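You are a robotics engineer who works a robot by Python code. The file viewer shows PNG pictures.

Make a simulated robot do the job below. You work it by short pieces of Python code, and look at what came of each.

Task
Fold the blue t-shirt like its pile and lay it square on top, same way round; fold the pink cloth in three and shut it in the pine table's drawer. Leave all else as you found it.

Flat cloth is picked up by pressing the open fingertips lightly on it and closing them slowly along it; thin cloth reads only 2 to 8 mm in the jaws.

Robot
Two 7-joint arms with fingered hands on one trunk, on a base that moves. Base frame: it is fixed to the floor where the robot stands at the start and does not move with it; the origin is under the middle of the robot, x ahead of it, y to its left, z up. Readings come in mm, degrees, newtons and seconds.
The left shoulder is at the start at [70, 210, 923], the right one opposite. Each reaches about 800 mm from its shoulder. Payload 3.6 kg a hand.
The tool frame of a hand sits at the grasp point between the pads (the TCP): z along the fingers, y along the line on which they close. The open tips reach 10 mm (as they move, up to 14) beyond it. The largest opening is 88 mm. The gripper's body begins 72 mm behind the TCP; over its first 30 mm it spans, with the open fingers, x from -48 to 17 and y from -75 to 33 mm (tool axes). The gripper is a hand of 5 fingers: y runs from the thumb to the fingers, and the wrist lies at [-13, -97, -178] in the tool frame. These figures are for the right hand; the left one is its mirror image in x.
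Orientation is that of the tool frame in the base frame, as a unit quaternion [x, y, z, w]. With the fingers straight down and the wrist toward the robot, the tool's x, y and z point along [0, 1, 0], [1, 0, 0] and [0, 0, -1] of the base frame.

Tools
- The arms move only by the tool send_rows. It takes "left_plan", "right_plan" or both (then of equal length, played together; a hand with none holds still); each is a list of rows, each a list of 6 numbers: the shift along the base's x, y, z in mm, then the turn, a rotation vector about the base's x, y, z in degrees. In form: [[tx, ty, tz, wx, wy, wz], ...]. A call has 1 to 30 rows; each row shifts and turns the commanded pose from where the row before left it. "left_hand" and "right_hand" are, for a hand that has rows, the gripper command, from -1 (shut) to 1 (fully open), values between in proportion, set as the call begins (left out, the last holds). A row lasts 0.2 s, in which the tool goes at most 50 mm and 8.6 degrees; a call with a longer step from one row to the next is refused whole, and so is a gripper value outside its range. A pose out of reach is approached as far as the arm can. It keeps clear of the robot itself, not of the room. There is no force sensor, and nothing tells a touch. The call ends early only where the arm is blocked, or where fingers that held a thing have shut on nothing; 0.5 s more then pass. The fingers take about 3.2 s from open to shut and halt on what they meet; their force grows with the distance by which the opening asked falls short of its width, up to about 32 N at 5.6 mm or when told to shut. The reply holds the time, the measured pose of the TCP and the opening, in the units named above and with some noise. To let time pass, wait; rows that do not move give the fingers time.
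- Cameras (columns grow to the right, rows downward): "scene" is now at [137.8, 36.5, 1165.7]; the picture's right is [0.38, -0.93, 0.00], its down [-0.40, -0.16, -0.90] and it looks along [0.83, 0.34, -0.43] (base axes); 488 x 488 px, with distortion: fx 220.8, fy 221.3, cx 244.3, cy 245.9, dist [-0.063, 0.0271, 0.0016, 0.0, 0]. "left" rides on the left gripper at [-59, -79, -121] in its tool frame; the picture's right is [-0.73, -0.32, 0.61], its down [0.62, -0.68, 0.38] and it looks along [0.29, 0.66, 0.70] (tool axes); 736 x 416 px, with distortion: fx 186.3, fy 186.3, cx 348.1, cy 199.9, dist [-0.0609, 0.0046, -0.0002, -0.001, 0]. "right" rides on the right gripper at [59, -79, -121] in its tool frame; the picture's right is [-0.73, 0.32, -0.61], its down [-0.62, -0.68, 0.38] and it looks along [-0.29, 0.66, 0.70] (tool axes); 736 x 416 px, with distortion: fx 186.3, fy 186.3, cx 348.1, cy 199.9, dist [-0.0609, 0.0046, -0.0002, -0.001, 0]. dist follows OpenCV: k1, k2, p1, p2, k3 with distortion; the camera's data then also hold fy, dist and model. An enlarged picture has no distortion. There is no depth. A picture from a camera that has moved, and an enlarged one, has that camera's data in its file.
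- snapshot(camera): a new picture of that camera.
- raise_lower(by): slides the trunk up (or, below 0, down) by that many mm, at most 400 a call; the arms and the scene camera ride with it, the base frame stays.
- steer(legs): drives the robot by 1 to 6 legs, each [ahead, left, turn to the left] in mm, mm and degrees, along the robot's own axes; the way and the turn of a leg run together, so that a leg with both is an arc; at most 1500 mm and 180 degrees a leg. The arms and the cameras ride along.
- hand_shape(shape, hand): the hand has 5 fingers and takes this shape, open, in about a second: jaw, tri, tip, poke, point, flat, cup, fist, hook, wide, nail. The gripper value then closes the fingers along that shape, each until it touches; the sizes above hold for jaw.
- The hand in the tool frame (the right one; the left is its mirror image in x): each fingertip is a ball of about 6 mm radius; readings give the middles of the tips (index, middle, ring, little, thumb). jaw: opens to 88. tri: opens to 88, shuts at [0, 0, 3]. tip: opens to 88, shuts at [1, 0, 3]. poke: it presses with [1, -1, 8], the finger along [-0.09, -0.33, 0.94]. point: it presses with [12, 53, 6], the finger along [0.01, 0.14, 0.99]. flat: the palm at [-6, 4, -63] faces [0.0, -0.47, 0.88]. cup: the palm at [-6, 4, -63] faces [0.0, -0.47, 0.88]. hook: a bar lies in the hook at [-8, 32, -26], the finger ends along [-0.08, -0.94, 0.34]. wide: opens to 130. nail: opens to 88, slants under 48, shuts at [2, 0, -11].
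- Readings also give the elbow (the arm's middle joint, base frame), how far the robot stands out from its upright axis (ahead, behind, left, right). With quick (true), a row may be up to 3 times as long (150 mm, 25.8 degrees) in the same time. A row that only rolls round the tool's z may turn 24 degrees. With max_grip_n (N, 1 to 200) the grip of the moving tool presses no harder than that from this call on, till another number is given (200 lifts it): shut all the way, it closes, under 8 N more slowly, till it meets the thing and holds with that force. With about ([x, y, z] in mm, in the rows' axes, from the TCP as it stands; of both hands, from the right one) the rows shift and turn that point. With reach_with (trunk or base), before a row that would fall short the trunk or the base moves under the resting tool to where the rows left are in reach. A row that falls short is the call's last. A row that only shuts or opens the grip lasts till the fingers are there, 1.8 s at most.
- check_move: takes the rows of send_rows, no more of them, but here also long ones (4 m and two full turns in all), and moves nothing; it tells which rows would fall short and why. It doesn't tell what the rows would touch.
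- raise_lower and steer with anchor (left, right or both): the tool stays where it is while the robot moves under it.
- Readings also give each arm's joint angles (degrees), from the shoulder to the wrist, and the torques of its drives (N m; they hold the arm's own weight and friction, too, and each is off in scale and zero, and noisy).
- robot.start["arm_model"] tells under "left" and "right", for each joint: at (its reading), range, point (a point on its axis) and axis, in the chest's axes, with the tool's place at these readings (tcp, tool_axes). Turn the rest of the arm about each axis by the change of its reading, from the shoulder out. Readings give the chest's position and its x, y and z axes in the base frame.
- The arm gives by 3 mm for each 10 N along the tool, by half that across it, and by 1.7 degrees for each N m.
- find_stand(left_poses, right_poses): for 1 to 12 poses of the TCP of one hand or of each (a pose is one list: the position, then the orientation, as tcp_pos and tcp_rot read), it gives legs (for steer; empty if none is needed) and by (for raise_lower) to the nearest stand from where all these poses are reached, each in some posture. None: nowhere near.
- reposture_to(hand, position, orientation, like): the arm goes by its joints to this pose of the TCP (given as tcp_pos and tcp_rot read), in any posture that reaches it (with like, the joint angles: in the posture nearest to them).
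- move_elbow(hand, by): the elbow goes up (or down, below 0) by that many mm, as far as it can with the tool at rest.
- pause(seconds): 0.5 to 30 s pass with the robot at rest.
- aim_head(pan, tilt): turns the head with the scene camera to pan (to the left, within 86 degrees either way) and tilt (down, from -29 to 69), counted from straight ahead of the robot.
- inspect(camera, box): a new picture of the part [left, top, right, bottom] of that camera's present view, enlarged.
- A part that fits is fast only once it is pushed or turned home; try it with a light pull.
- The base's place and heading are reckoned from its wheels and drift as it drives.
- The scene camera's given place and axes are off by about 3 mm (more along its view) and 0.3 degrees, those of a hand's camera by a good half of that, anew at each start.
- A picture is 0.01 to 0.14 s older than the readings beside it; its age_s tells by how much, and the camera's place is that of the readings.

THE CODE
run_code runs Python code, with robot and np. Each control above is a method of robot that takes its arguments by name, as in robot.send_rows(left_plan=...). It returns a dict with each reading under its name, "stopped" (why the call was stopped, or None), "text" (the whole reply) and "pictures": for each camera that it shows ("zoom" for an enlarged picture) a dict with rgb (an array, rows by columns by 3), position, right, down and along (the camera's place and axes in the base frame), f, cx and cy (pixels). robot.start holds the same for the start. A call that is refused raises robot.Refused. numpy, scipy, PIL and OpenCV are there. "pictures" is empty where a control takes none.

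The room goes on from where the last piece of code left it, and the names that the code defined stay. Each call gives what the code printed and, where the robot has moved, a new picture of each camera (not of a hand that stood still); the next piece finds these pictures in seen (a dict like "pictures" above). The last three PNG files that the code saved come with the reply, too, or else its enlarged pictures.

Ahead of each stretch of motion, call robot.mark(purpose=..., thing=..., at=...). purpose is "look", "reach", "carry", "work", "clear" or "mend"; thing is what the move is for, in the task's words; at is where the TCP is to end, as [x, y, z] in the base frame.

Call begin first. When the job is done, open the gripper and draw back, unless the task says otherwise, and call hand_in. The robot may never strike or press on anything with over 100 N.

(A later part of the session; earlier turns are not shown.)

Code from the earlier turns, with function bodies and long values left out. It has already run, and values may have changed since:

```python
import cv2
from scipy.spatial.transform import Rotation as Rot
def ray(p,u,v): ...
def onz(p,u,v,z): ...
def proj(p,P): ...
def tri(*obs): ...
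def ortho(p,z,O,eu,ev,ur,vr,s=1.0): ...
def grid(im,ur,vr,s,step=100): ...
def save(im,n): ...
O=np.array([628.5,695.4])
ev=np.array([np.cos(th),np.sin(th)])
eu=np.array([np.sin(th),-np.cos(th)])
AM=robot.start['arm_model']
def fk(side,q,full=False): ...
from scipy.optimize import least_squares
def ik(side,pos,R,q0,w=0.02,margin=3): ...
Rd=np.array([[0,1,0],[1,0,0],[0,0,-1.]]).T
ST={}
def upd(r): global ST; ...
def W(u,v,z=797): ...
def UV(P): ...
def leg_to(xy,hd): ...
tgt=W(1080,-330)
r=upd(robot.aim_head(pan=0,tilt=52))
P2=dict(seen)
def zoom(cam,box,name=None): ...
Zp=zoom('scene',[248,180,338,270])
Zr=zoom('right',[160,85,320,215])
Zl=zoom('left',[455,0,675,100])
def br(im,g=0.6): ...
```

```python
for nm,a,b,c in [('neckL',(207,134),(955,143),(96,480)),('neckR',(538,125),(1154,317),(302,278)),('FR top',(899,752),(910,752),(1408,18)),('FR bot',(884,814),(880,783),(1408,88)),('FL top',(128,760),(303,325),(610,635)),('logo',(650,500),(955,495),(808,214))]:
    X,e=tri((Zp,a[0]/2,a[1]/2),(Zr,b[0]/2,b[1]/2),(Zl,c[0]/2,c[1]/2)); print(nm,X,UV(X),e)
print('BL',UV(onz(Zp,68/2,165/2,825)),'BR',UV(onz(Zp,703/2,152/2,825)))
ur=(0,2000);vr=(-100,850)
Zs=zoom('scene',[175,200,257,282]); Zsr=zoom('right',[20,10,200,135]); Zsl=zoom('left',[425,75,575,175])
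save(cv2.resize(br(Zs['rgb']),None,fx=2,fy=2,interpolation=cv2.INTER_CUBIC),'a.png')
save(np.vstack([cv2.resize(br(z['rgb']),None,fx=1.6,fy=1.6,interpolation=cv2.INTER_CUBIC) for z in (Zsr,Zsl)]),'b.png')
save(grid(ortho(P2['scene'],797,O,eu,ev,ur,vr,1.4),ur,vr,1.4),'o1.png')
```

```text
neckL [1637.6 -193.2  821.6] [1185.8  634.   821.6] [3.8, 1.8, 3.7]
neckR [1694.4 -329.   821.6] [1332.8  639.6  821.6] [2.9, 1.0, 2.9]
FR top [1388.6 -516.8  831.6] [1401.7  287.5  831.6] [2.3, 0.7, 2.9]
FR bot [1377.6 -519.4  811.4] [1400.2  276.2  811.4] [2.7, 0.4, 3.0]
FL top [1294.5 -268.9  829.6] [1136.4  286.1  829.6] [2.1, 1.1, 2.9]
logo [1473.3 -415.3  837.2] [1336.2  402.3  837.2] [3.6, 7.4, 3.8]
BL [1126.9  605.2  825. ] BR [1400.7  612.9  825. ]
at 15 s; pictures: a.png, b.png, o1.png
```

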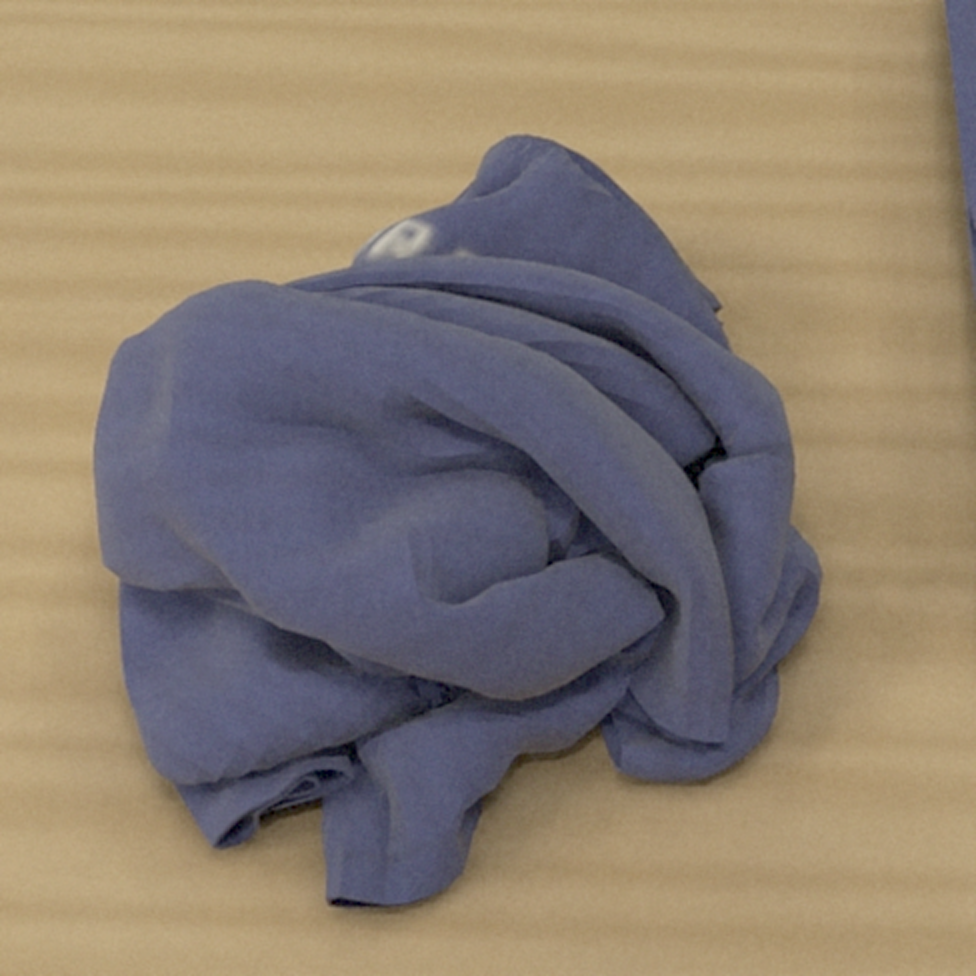

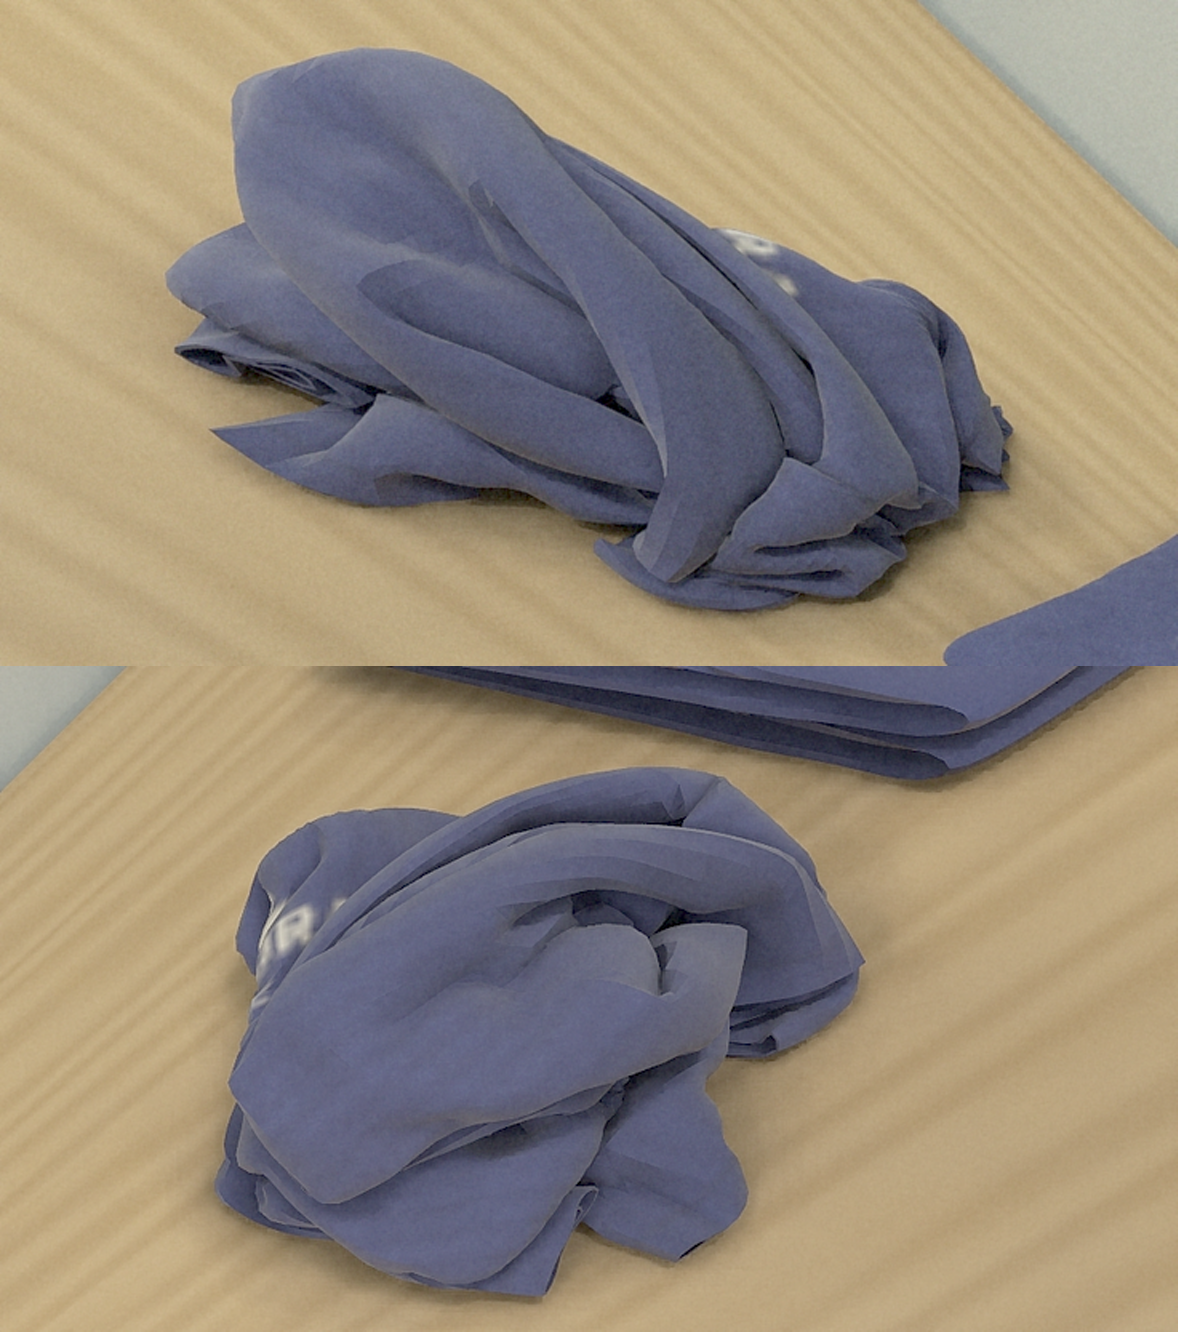

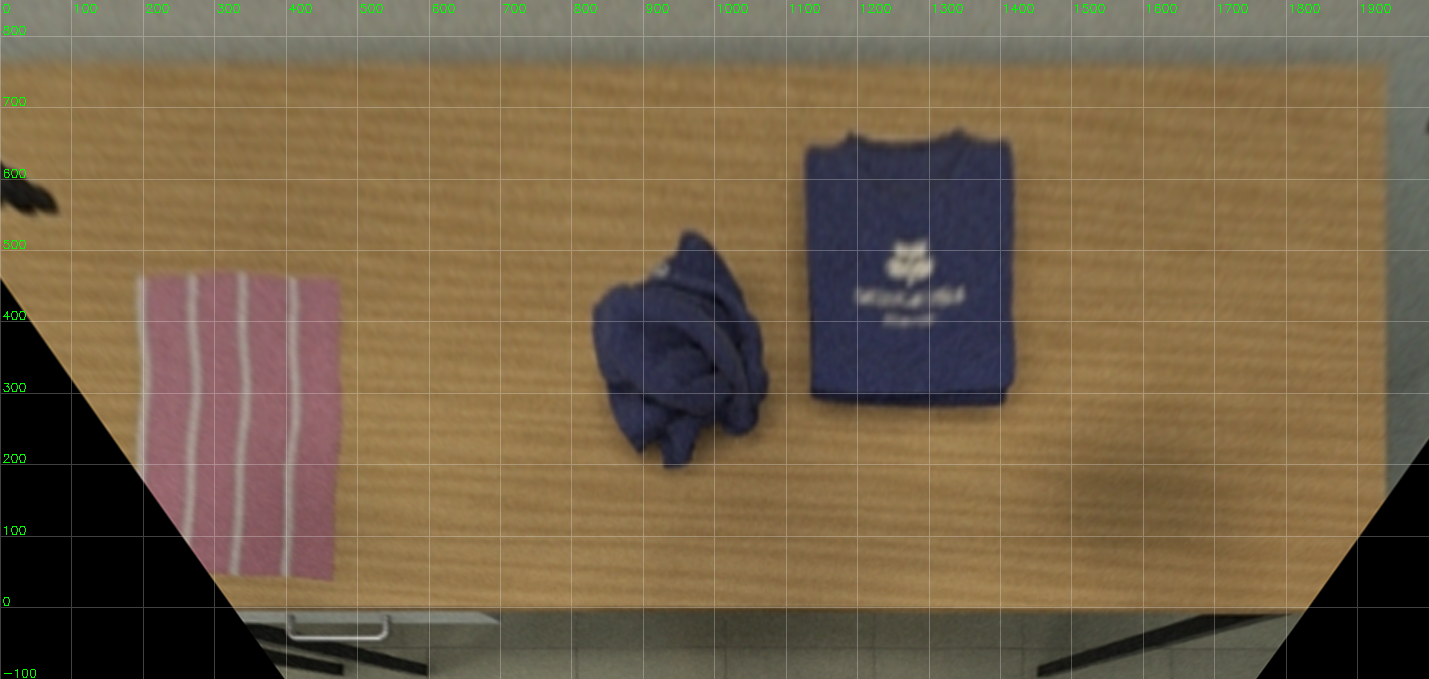

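```python
def avgzoom(cam,box,n=4):
    zs=[zoom(cam,box) for _ in range(n)]
    z=dict(zs[-1]); z['rgb']=np.mean([q['rgb'].astype(float) for q in zs],0).round().astype(np.uint8); return z
def enh(im,k=1.0):
    lab=cv2.cvtColor(br(im,0.7),cv2.COLOR_RGB2LAB)
    lab[...,0]=cv2.createCLAHE(3.0,(4,4)).apply(lab[...,0])
    o=cv2.cvtColor(lab,cv2.COLOR_LAB2RGB)
    return cv2.resize(o,None,fx=k,fy=k,interpolation=cv2.INTER_CUBIC) if k!=1 else o
Zs=avgzoom('scene',[178,205,250,277]); Zsr=avgzoom('right',[25,12,190,130]); Zsl=avgzoom('left',[440,82,556,172])
save(enh(Zs['rgb'],2),'a.png');save(enh(Zsr['rgb'],2),'b.png');save(enh(Zsl['rgb'],2),'c.png')
```

```text
at 15 s; pictures: a.png, b.png, c.png
```

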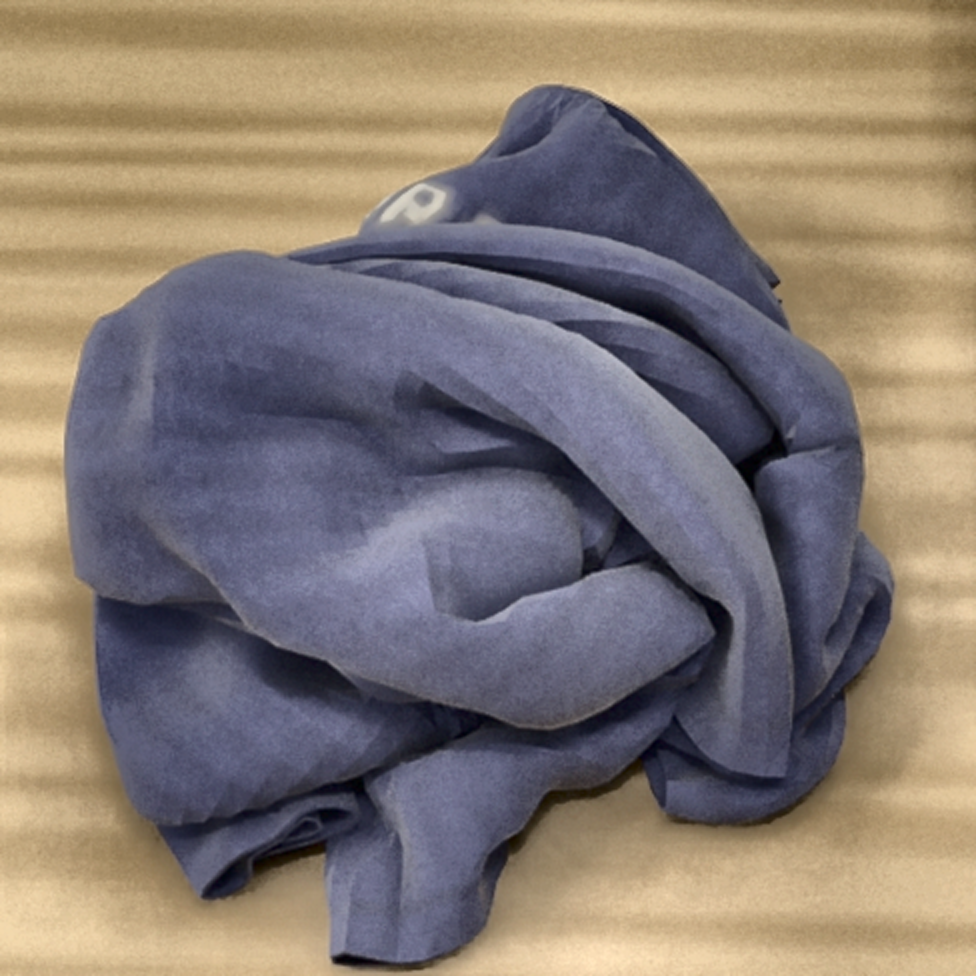

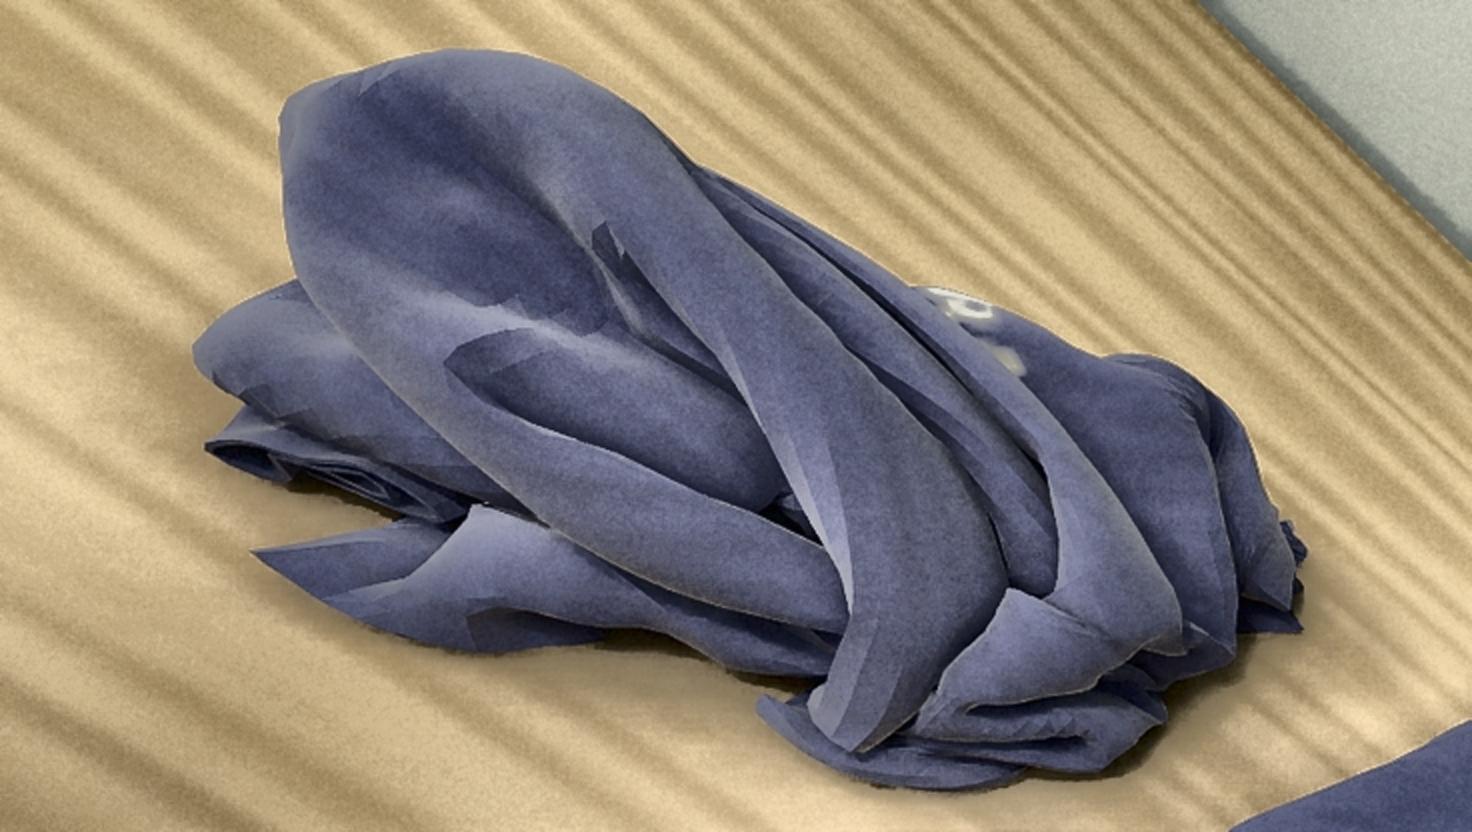

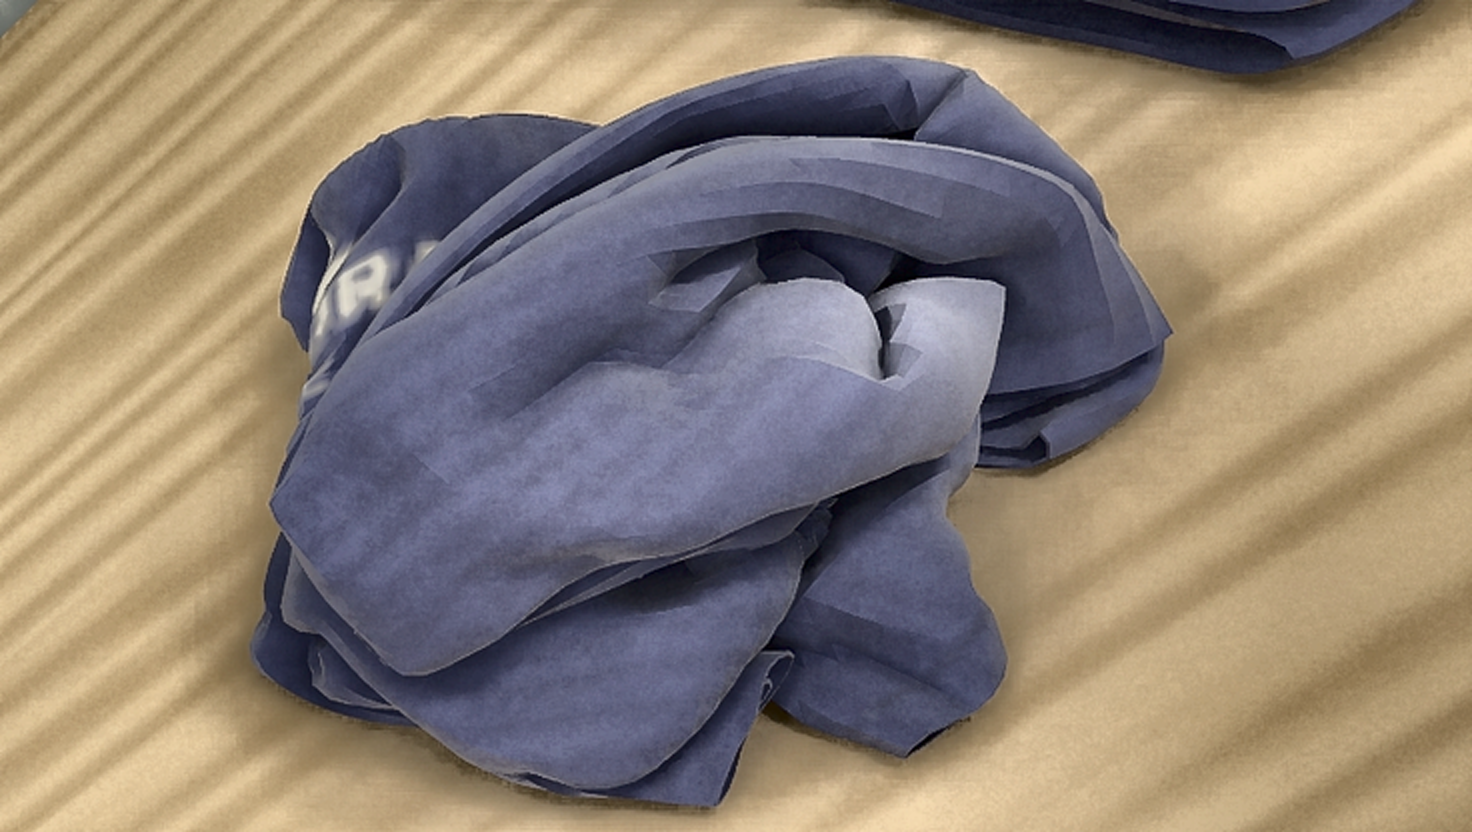

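```python
for nm,a,b,c in [('flap',(332,962),(250,551),(907,757)),('2nd',(205,895),(206,446),(718,805)),('roll end',(785,778),(857,750),(1170,333)),('top',(105,315),(285,100),(272,505))]:
    X,e=tri((Zs,a[0]/2,a[1]/2),(Zsr,b[0]/2,b[1]/2),(Zsl,c[0]/2,c[1]/2)); print(nm,X,UV(X),e)
def ROB(P):
    c=np.array(ST['chest position']); A=np.array(ST['chest axes']); d=A@(np.array(P)-c); d[2]+=c[2]; return d
for z in (150,200,250,300):
    print(z,'plate corner',ROB(onz(P2['left'],683,372,z)),'front L',ROB(onz(P2['left'],690,243,z)),'front R',ROB(onz(P2['right'],80,278,z)),'scene',ROB(onz(P2['scene'],244,389,z)))
z=zoom('left',[656,340,736,416]); save(br(z['rgb']),'a.png')
print(P2['scene']['position'],ROB(P2['scene']['position']))
```

```text
flap [1131.1 -111.4  808. ] [931.7 188.2 808. ] [1.5, 1.1, 1.3]
2nd [1137.2  -71.   807.5] [896.  208.1 807.5] [1.6, 1.3, 1.2]
roll end [1218.5 -203.9  820.4] [1049.   237.7  820.4] [1.6, 0.4, 1.8]
top [1219.4  -10.9  901.9] [868.5 306.1 901.9] [17.2, 31.9, 18.5]
150 plate corner [-83.5  87.5 149.9] front L [ 169.  -253.3  150.2] front R [238.9  36.4 150.3] scene [230.3   1.4 150.3]
200 plate corner [-66.3 100.  199.9] front L [ 175.3 -226.2  200.2] front R [244.4  20.1 200.3] scene [226.3   1.4 200.3]
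250 plate corner [-49.1 112.5 249.9] front L [ 181.7 -199.   250.2] front R [250.    3.9 250.3] scene [222.3   1.3 250.3]
300 plate corner [-31.9 125.1 300. ] front L [ 188.  -171.9  300.2] front R [255.5 -12.4 300.3] scene [218.4   1.2 300.3]
[ 819.  -383.9 1476.4] [ 125.1   -0.1 1476.6]
at 15 s; pictures: a.png
```

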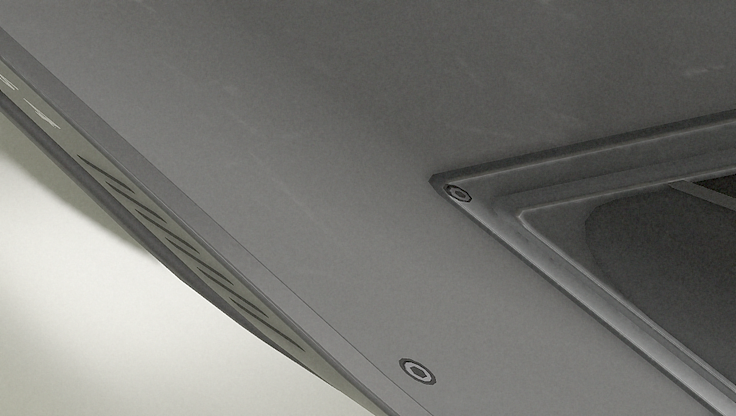

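```python
def TM(): return np.array([[eu[0],ev[0],0],[eu[1],ev[1],0],[0,0,1.]])   # table -> base
def RT(yaw=0,pitch=0,roll=0):
    "tool rotation in base frame; yaw left about z from +v, pitch: fingers forward, roll about closing line"
    R0=np.array([[-1,0,0],[0,1,0],[0,0,-1.]]).T
    return TM()@Rot.from_euler('z',yaw,degrees=True).as_matrix()@Rot.from_euler('x',pitch,degrees=True).as_matrix()@Rot.from_euler('y',roll,degrees=True).as_matrix()@R0
def pose(s): return np.array(ST[s+'_tcp_pos'],float),Rot.from_quat(ST[s+'_tcp_rot']).as_matrix()
def ypr(R):
    R0=np.array([[-1,0,0],[0,1,0],[0,0,-1.]]).T
    return Rot.from_matrix(TM().T@R@R0.T).as_euler('ZXY',degrees=True)
def show():
    for s in('left','right'):
        p,R=pose(s); print(s,'uvz',UV(p),'ypr',ypr(R),'w',ST[s+'_width'],'q',ST[s+'_joint angles'],'elb',UV(ST[s+'_elbow']))
    x,y,h=ST['robot x, y, heading']; print('robot uv',UV([x,y,ST['chest position'][2]]),'hd',round(h-np.degrees(np.arctan2(ev[1],ev[0])),1),'t',ST['time'])
def mkrows(paths,step=40,rstep=7.5,starts=None):
    "paths: {side:[(pos,R),...]} same number of waypoints; step may be a list"
    n=len(next(iter(paths.values()))); cur={s:(starts or {}).get(s,pose(s)) for s in paths}; rows={s:[] for s in paths}
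    steps=step if isinstance(step,(list,tuple)) else [step]*n
    for i in range(n):
        d={}
        for s in paths:
            p,R=paths[s][i]; R=cur[s][1] if R is None else R
            d[s]=(np.array(p)-cur[s][0],np.degrees(Rot.from_matrix(R@cur[s][1].T).as_rotvec())); cur[s]=(np.array(p,float),R)
        k=max(1,max(int(np.ceil(max(np.linalg.norm(a)/steps[i],np.linalg.norm(b)/rstep)-1e-6)) for a,b in d.values()))
        for s in paths: rows[s]+=[[float(x) for x in np.r_[d[s][0]/k,d[s][1]/k]]]*k
    return rows
def go(L=None,R=None,step=40,rstep=7.5,lh=None,rh=None,check=False,starts=None,**kw):
    paths={}
    if L: paths['left']=L
    if R: paths['right']=R
    rows=mkrows(paths,step,rstep,starts); n=len(next(iter(rows.values())))
    if check:
        if n>30: rows=mkrows(paths,1e5,170,starts)
        r=robot.check_move(**{s+'_plan':v for s,v in rows.items()}); print(n,'rows:',r['text']); return r
    for i in range(0,n,30):
        a={s+'_plan':v[i:i+30] for s,v in rows.items()}
        if lh is not None and L: a['left_hand']=lh
        if rh is not None and R: a['right_hand']=rh
        r=upd(robot.send_rows(**a,**kw))
        if r.get('stopped'): print(r['text']); break
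    return r
def grip(lh=None,rh=None,n=1,**kw):
    a={}
    if lh is not None: a.update(left_plan=[[0]*6]*n,left_hand=lh)
    if rh is not None: a.update(right_plan=[[0]*6]*n,right_hand=rh)
    return upd(robot.send_rows(**a,**kw))
def gv(w): return 2*w/88-1
def mark(p,t,at): robot.mark(purpose=p,thing=t,at=[float(x) for x in at])
show()
go(L=[(W(945,200,920),RT(-60))],check=True)
go(L=[(W(945,200,920),RT(-60)),(W(950,215,806),RT(-60)),(W(950,215,1100),RT(-60,20)),(W(900,200,1700),RT(-45,80))],check=True)
```

```text
left uvz [ 641.1   72.6 1194. ] ypr [-0.3 -0.1 -0.1] w 87.7 q [-61.1, 78.0, 85.4, 120.7, 85.1, -78.5, 19.1] elb [ 561.5 -284.1 1254. ]
right uvz [1480.7  121.2 1194.9] ypr [-0.1 -0.1 -0.1] w 87.7 q [135.1, 91.0, -115.0, 117.2, -98.1, 75.1, -152.7] elb [1595.1 -235.  1279. ]
robot uv [1076.3 -323.9 1272.5] hd -0.4 t 15.4
11 rows: left hand would fall short: row 10, 11 (row 10: joint 1 at its end (1 is at the shoulder); short by 15.0 mm and 2.0 degrees; another posture of the arm reaches the last pose; with reach_with the robot looks for a place from which the rows are in reach)
left fingertips at the last pose, as now bent (base frame): [[1180.0, -155.0, 919.0], [1190.0, -145.0, 918.0], [1199.0, -134.0, 921.0], [1205.0, -123.0, 937.0], [1107.0, -88.0, 920.0]]
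38 rows: left hand would fall short: row 1, 2, 3 (row 1: joint 1 at its end (1 is at the shoulder); short by 55.0 mm and 8.0 degrees; another posture of the arm reaches the last pose; with reach_with the robot looks for a place from which the rows are in reach)
left fingertips at the last pose, as now bent (base frame): [[1137.0, -87.0, 1748.0], [1144.0, -75.0, 1749.0], [1147.0, -61.0, 1750.0], [1138.0, -42.0, 1751.0], [1123.0, -75.0, 1651.0]]
at 15 s; pictures: scene
```

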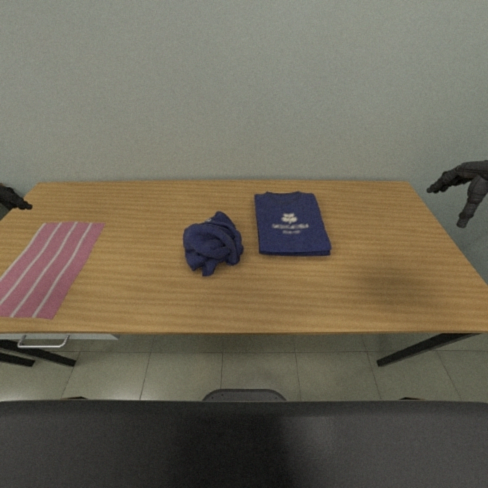

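```python
def tochest(P,R=None,chest=None):
    c=np.array(ST['chest position']) if chest is None else chest[0]; A=np.array(ST['chest axes']) if chest is None else chest[1]
    return (A@(np.array(P)-c),None if R is None else A@R)
def chest_at(u,v,z,hd=0):
    A=(TM()@Rot.from_euler('z',90+hd,degrees=True).as_matrix()).T
    return (W(u,v,z),A)
def sols(side,P,R,chest=None,n=40,seed=0):
    p,Rc=tochest(P,R,chest); rg=np.array(AM[side]['range']); rs=np.random.RandomState(seed); out=[]
    for i in range(n):
        q,e,a=ik(side,p,Rc,rs.uniform(rg[:,0],rg[:,1]),w=0.005)
        if e<1 and a<0.5:
            # centre in range
            mid=rg.mean(1); half=(rg[:,1]-rg[:,0])/2
            def f(x):
                T,Rt=fk(side,x); return np.r_[T-p,Rot.from_matrix(Rt@Rc.T).as_rotvec()*300,3*((x-mid)/half)**3]
            q=least_squares(f,q,bounds=(rg[:,0],rg[:,1]),max_nfev=80).x
            if not any(np.abs(q-o).max()<15 for o in out): out.append(q)
    return out
for nm,P,R in [('pre',W(945,200,920),RT(-60)),('pre0',W(945,200,810),RT(0)),('high',W(900,200,1700),RT(-45,80))]:
    print(nm)
    for q in sols('left',P,R,n=14): print(q,'elbow',fk('left',q,True)[2][3])
```

```text
pre
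[  51.5   44.8  -67.5   93.  -104.1   50.   159.1] elbow [ 260.5  405.9 -137.3]
[ 58.2  46.3 -77.2  93.   79.5 -45.  -19.4] elbow [ 269.3  410.9 -115.7]
pre0
[ 29.5  30.5 -57.4  90.3  10.6 -60.7  56.9] elbow [ 218.3  343.7 -232.1]
[ 44.2  35.4 -79.4  90.3  15.8 -57.5  72.7] elbow [ 258.   363.4 -186.2]
[  61.7   34.9 -104.6   90.3 -159.9   52.8  -89.9] elbow [ 300.4  361.4 -132.2]
[ 17.2  20.1 -36.2  90.3   4.  -62.7  39. ] elbow [ 178.1  298.3 -272.8]
high
[ -15.7  136.8   44.6   77.6 -124.1  -19.9  -92.5] elbow [151.9 403.3 224.4]
[ 147.2   50.1 -105.1   77.6   -6.1   13.4  133.9] elbow [192.5 425.7 180.5]
[105.8  38.1 -32.6  77.6  87.6 -40.8   2.1] elbow [302.9 385.3  93.3]
[168.   -9.4 143.5  77.6 130.7  75.4  91.7] elbow [153.7 175.  294.7]
at 15 s; pictures: none, as the robot has not moved
```

```python
def quat(R): return [float(x) for x in Rot.from_matrix(R).as_quat()]
mark('reach','blue t-shirt',W(950,215,806))
r=upd(robot.reposture_to(hand='left',position=[float(x) for x in W(945,190,950)],orientation=quat(RT(-60)),like=[55,46,-75,93,79,-45,-19]))
show()
```

```text
left uvz [945.1 190.2 950. ] ypr [-60.1  -0.   -0.1] w 87.7 q [57.2, 48.7, -71.9, 99.4, 77.4, -50.1, -15.5] elb [ 655.8  -63.2 1159. ]
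right uvz [1481.5  121.1 1194.7] ypr [-0.1 -0.2  0. ] w 87.7 q [135.2, 91.2, -114.9, 117.4, -98.1, 75.3, -152.7] elb [1595.1 -235.  1278. ]
robot uv [1076.3 -323.9 1272.2] hd -0.4 t 19.7
at 20 s; pictures: scene, left
```

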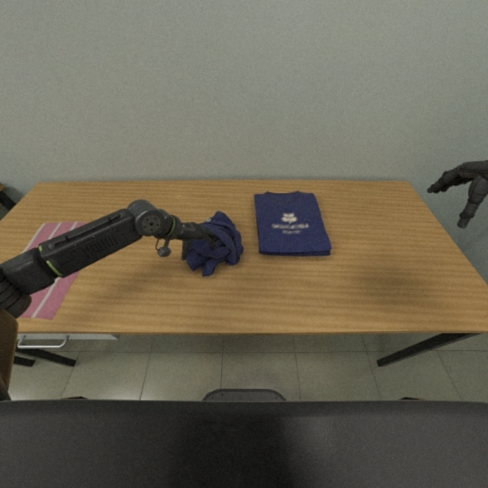

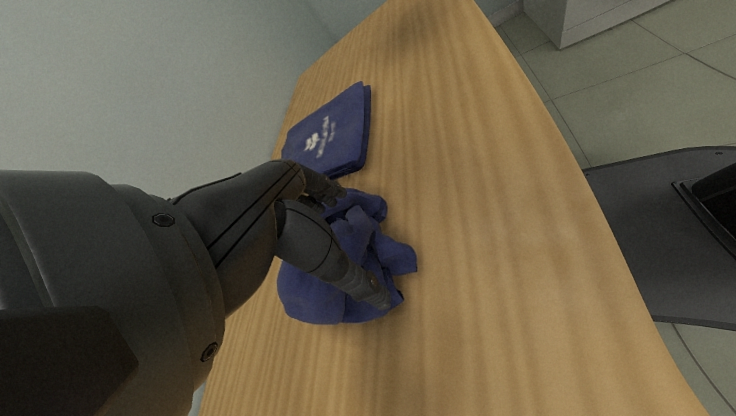

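```python
P3=dict(seen)
Z3=avgzoom('left',[330,215,450,325]); save(enh(Z3['rgb'],2),'a.png')
z=zoom('left',[640,130,736,290]); save(br(z['rgb']),'b.png')
print(ROB(tri((P3['left'],672,183),(P2['left'],683,372))[0]))
# table height by matching wood texture between two left-camera views
def ncc_h(pa,pb,ur,vr,zs,s=1.5):
    out=[]
    for z in zs:
        a=cv2.cvtColor(ortho(pa,z,O,eu,ev,ur,vr,s),cv2.COLOR_RGB2GRAY).astype(np.float32); b=cv2.cvtColor(ortho(pb,z,O,eu,ev,ur,vr,s),cv2.COLOR_RGB2GRAY).astype(np.float32)
        a=cv2.GaussianBlur(a,(0,0),1)-cv2.GaussianBlur(a,(0,0),8); b=cv2.GaussianBlur(b,(0,0),1)-cv2.GaussianBlur(b,(0,0),8)
        out.append((a*b).sum()/np.sqrt((a*a).sum()*(b*b).sum()))
    return zs[int(np.argmax(out))],round(float(max(out)),2)
zs=np.arange(780,815,0.5)
print(ncc_h(P3['left'],P2['left'],(950,1100),(20,150),zs),ncc_h(P3['left'],P2['right'],(1000,1250),(20,200),zs),ncc_h(P3['left'],P2['scene'],(950,1200),(20,170),zs),ncc_h(P3['left'],P2['left'],(1080,1250),(100,250),zs))
```

```text
[116.5 105.3 609.3]
(np.float64(810.0), 0.9) (np.float64(780.0), 0.31) (np.float64(803.0), 0.84) (np.float64(811.0), 0.77)
at 20 s; pictures: a.png, b.png
```

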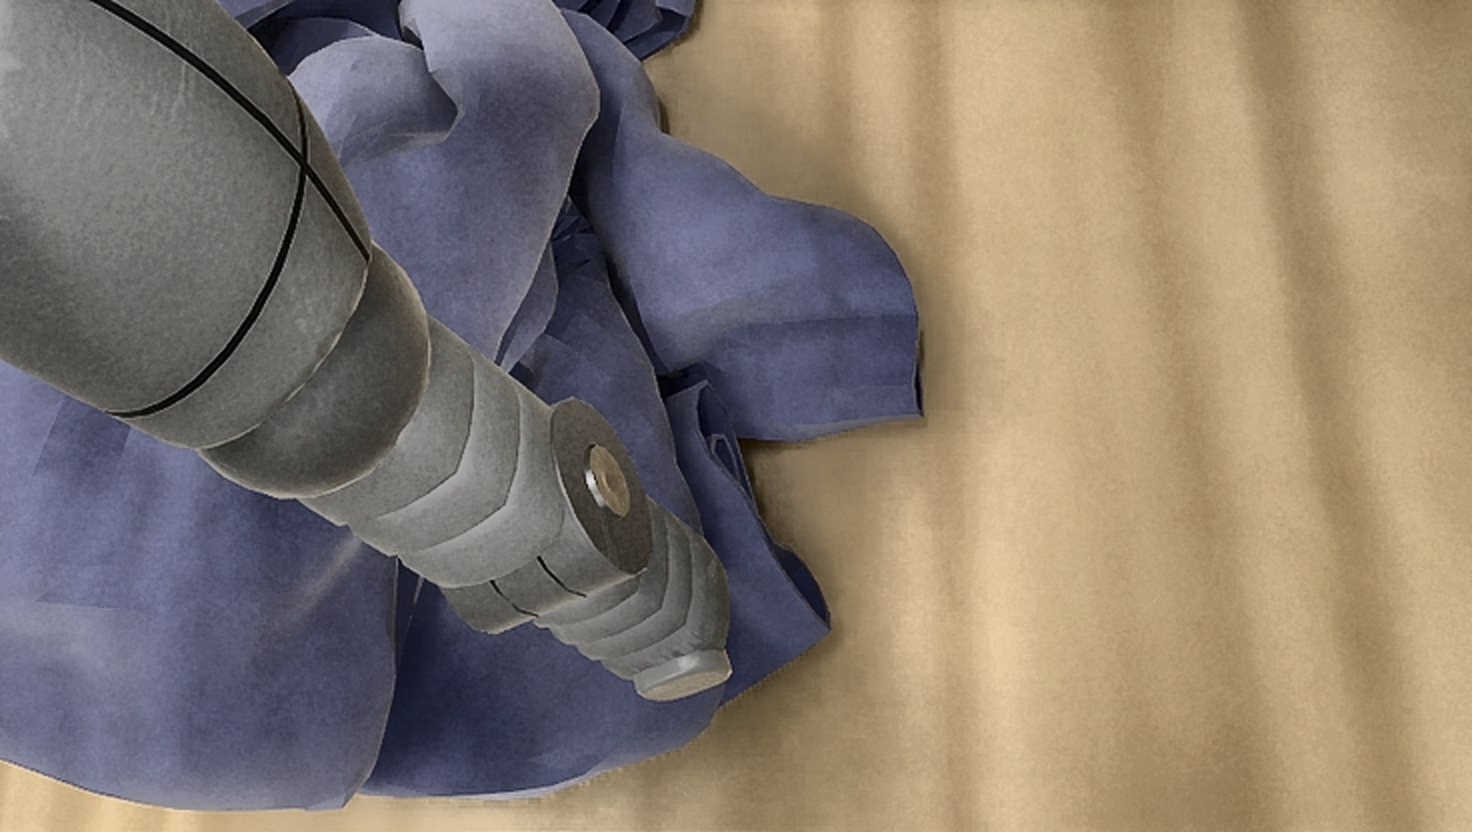

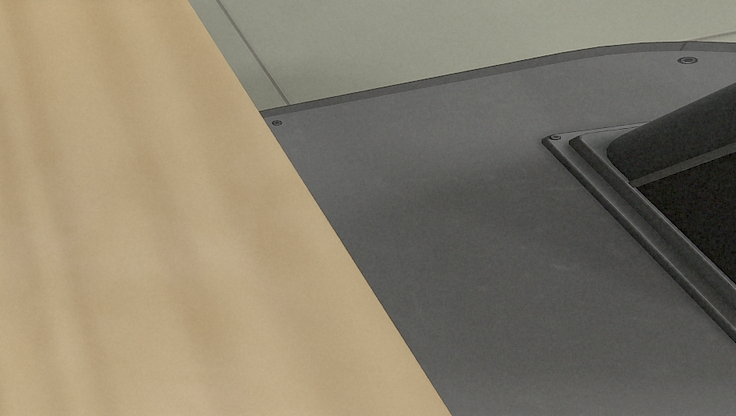

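```python
for nm,a,b,c,d in [('flap',(332,962),(250,551),(907,757),(921,415)),('2nd',(205,895),(206,446),(718,805),(829,628))]:
    X,e=tri((Zs,a[0]/2,a[1]/2),(Zsr,b[0]/2,b[1]/2),(Zsl,c[0]/2,c[1]/2),(Z3,d[0]/2,d[1]/2)); print(nm,UV(X),e)
    X,e=tri((Zsr,b[0]/2,b[1]/2),(Zsl,c[0]/2,c[1]/2),(Z3,d[0]/2,d[1]/2)); print(nm,UV(X),e)
# front edge as seen by cameras over the table (top edge is the silhouette)
def edge_v(p,z,us):
    out=[]
    for u in us:
        im=ortho(p,z,O,eu,ev,(u-10,u+10),(-60,60),0.5).astype(float).mean(1)
        sgn=im[:,0]-im[:,2]; sgn=cv2.GaussianBlur(sgn[:,None],(1,0),0,sigmaY=2)[:,0] if False else np.convolve(sgn,np.ones(7)/7,'same')
        g=-np.gradient(sgn)[8:-8]; out.append(60-(np.argmax(g)+8)*0.5)
    return np.array(out)
for z in (790,800,810):
    print(z,'L3',edge_v(P3['left'],z,[900,1000,1100,1200]),'L2',edge_v(P2['left'],z,[700,900,1000,1100]),'R2',edge_v(P2['right'],z,[1100,1200,1400,1600]),'S',edge_v(P2['scene'],z,[800,1000,1200,1400]))
for z in (150,200,250,300): print(z,ROB(onz(P3['left'],672,183,z)),ROB(onz(P2['left'],683,372,z)))
za=zoom('scene',[0,210,120,330]); save(cv2.resize(za['rgb'],None,fx=2,fy=2),'a.png')
print(tri((P2['left'],400,328),(P2['scene'],53,318)))
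```

```text
flap [931.2 188.3 807.7] [1.9, 1.1, 1.1, 1.0]
flap [930.5 188.2 808.2] [0.8, 1.0, 0.3]
2nd [895.3 208.1 807.2] [2.2, 1.0, 0.9, 1.6]
2nd [894.4 207.8 807.5] [0.8, 1.1, 0.7]
790 L3 [-8.  -7.  -6.  -5.5] L2 [-2.  -1.  -0.5  0. ] R2 [-1.5 -2.5 -1.  -0.5] S [-2.5 -1.  -2.5 -2.5]
800 L3 [-4.  -3.  -2.5 -1.5] L2 [-2.  -1.  -0.5  0. ] R2 [13.5 -1.5  0.   0.5] S [-5.  -4.  -5.5 -8. ]
810 L3 [0.  0.5 1.5 2.5] L2 [-2.  -1.  -0.5  0. ] R2 [15.  -1.   0.5  1.5] S [ -8.   -7.   -8.5 -11. ]
150 [-107.9 -159.9  149.9] [-83.6  87.6 149.7]
200 [ -79.  -141.8  199.9] [-66.4 100.1 199.8]
250 [ -50.1 -123.6  250. ] [-49.3 112.7 249.8]
300 [ -21.3 -105.5  300. ] [-32.1 125.3 299.8]
(array([824.4, 268.9, 803. ]), [5.7, 5.7])
at 20 s; pictures: a.png
```

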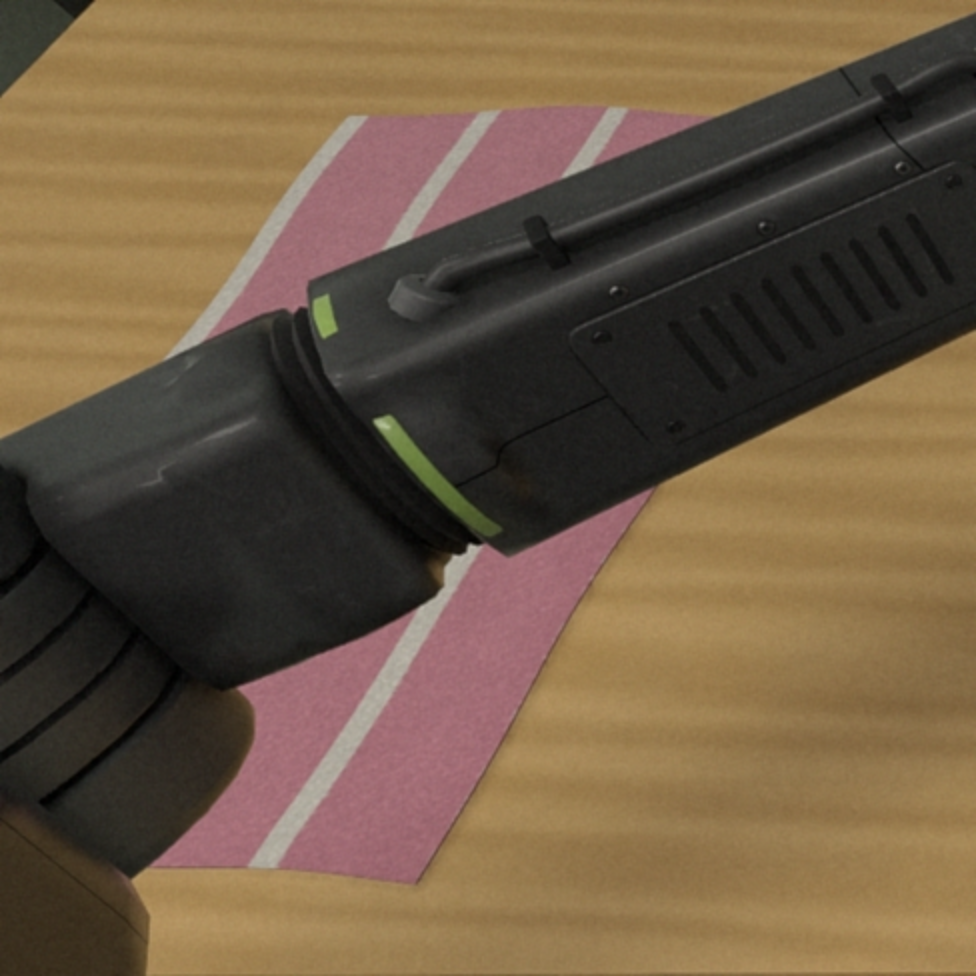

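```python
ZT=803.
def tips(side,P,R,w=88):
    h=w/2+6; t=np.array([[5,h,2],[-9,h,3],[-23,h,0],[-36,h-2,-16],[0,-h,1.]])
    if side=='left': t[:,0]*=-1
    return np.array(P)+t@R.T
def oview(p,z,ur,vr,s,pts=(),step=50,e=True):
    im=ortho(p,z,O,eu,ev,ur,vr,s); im=enh(im) if e else im
    im=grid(im,ur,vr,s,step)
    for q in pts:
        q=UV(q); cv2.circle(im,(int((q[0]-ur[0])/s),int((vr[1]-q[1])/s)),max(2,int(6/s)),(255,0,0),1)
    return im
pts=tips('left',W(951,203,815),RT(-65),66)
save(np.hstack([oview(p,812,(860,1060),(140,340),0.3,pts) for p in (Z3,Zs)]),'a.png')
```

```text
at 20 s; pictures: a.png
```

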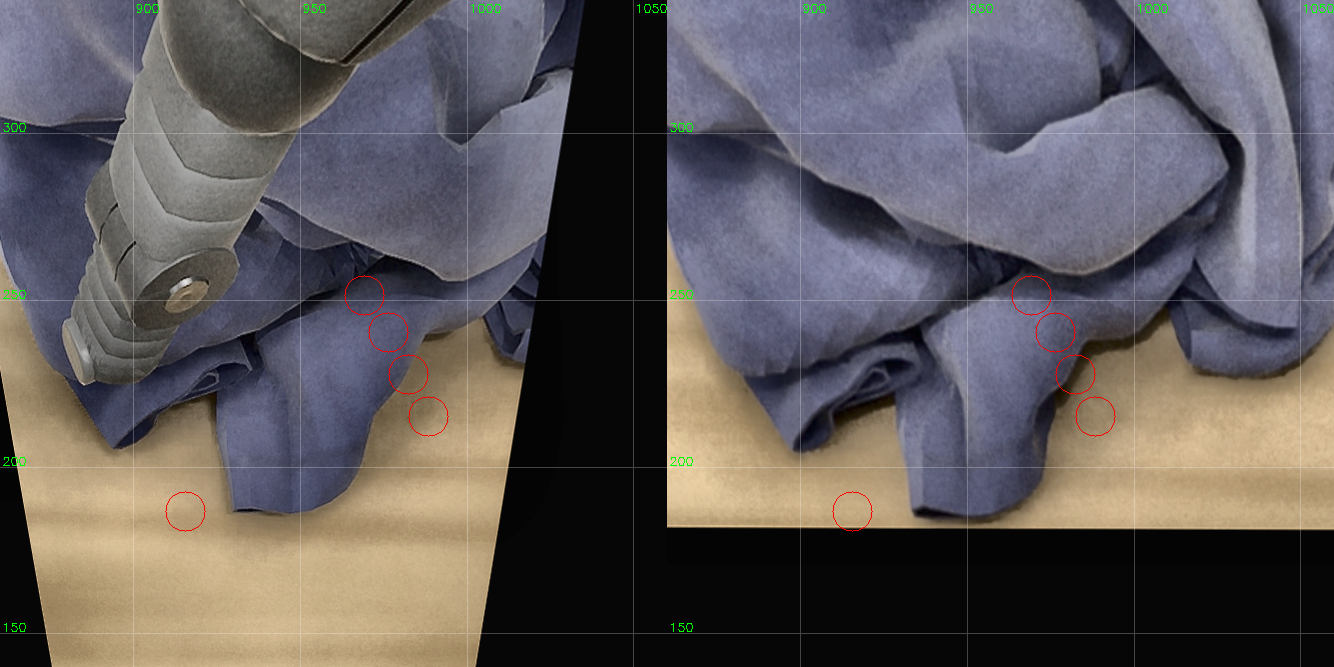

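```python
mark('reach','blue t-shirt',W(948,204,815))
go(L=[(W(948,204,850),RT(-80)),(W(948,204,815),RT(-80))],step=[30,12],lh=gv(62))
show()
grip(lh=-1,n=3); show(); print(ST['left_fingertips'],ST['left_joint torques'])
```

```text
left uvz [948.4 203.5 815.1] ypr [-79.8   0.3   0.2] w 64.3 q [47.9, 33.1, -70.4, 66.8, 95.0, -50.1, -65.0] elb [ 722.9  -46.6 1097. ]
right uvz [1481.8  121.  1194.6] ypr [-0.1 -0.2  0. ] w 87.7 q [135.2, 91.2, -114.9, 117.4, -98.1, 75.3, -152.7] elb [1594.8 -235.9 1277.9]
robot uv [1076.3 -323.9 1272.2] hd -0.4 t 21.6
left uvz [948.5 203.6 815.2] ypr [-79.8   0.2   0.2] w 0.0 q [48.0, 33.1, -70.5, 66.9, 94.9, -50.2, -64.8] elb [ 722.9  -46.6 1098. ]
right uvz [1481.9  121.  1194.6] ypr [-0.1 -0.2  0. ] w 87.7 q [135.2, 91.2, -114.9, 117.4, -98.1, 75.3, -152.7] elb [1594.8 -235.9 1277.9]
robot uv [1076.3 -323.9 1272.2] hd -0.4 t 25.1
[[-4.5, 2.8, 3.9], [8.9, 3.8, 5.2], [23.5, 1.0, 0.6], [35.9, 0.2, -9.5], [0.6, -9.2, 2.9]] [10.46, 2.97, 4.28, 1.89, 0.26, 0.15, 0.0]
at 25 s; pictures: scene, left
```

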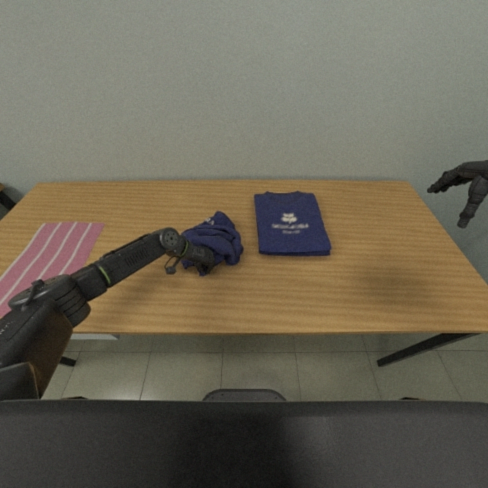

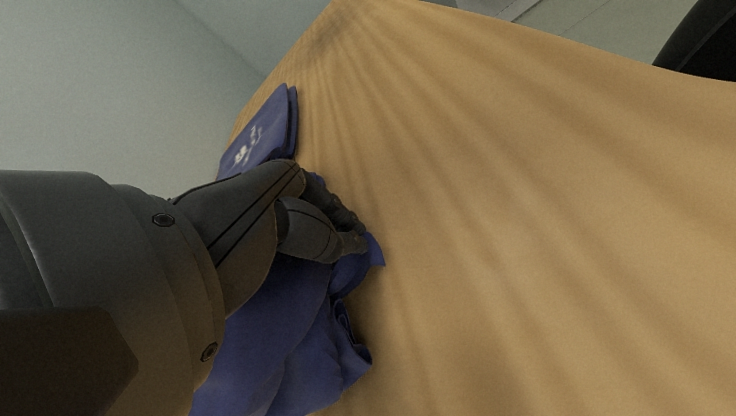

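```python
z=avgzoom('left',[300,190,410,300]); save(enh(z['rgb'],2),'a.png')
```

```text
at 30 s; pictures: a.png
```

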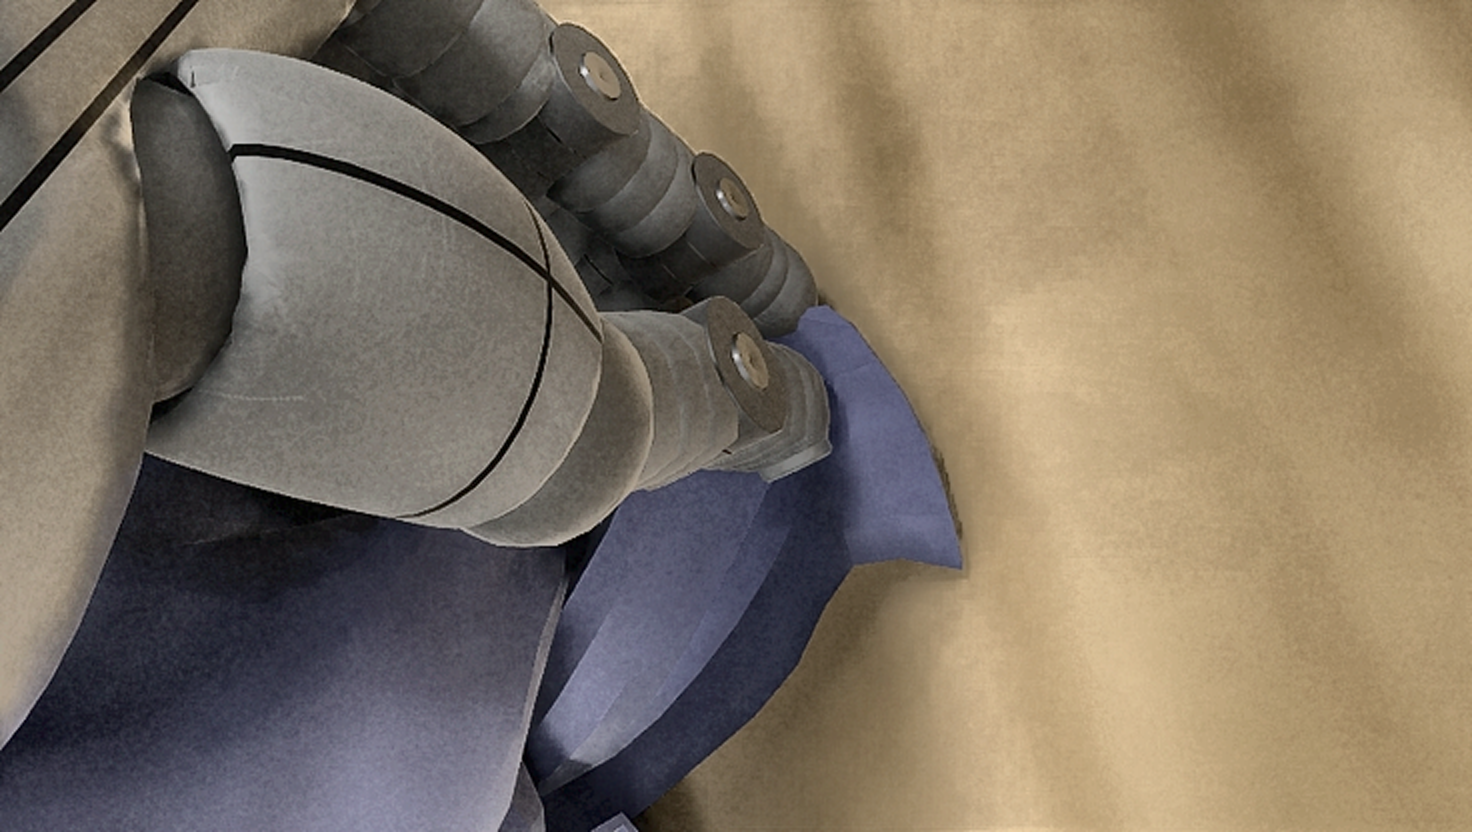

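```python
mark('work','blue t-shirt',W(930,190,900))
go(L=[(W(940,198,900),RT(-75,5))],step=20); show()
```

```text
left uvz [939.4 198.5 900. ] ypr [-75.2   4.8  -0.2] w 0.0 q [51.2, 43.9, -68.6, 84.3, 95.8, -50.0, -51.9] elb [ 674.5  -61.6 1131. ]
right uvz [1481.6  121.3 1194.6] ypr [-0.1 -0.2  0. ] w 87.7 q [135.2, 91.2, -115.0, 117.5, -98.2, 75.2, -152.7] elb [1594.8 -235.9 1279. ]
robot uv [1076.3 -323.9 1272.9] hd -0.4 t 31.4
at 31 s; pictures: scene, left
```

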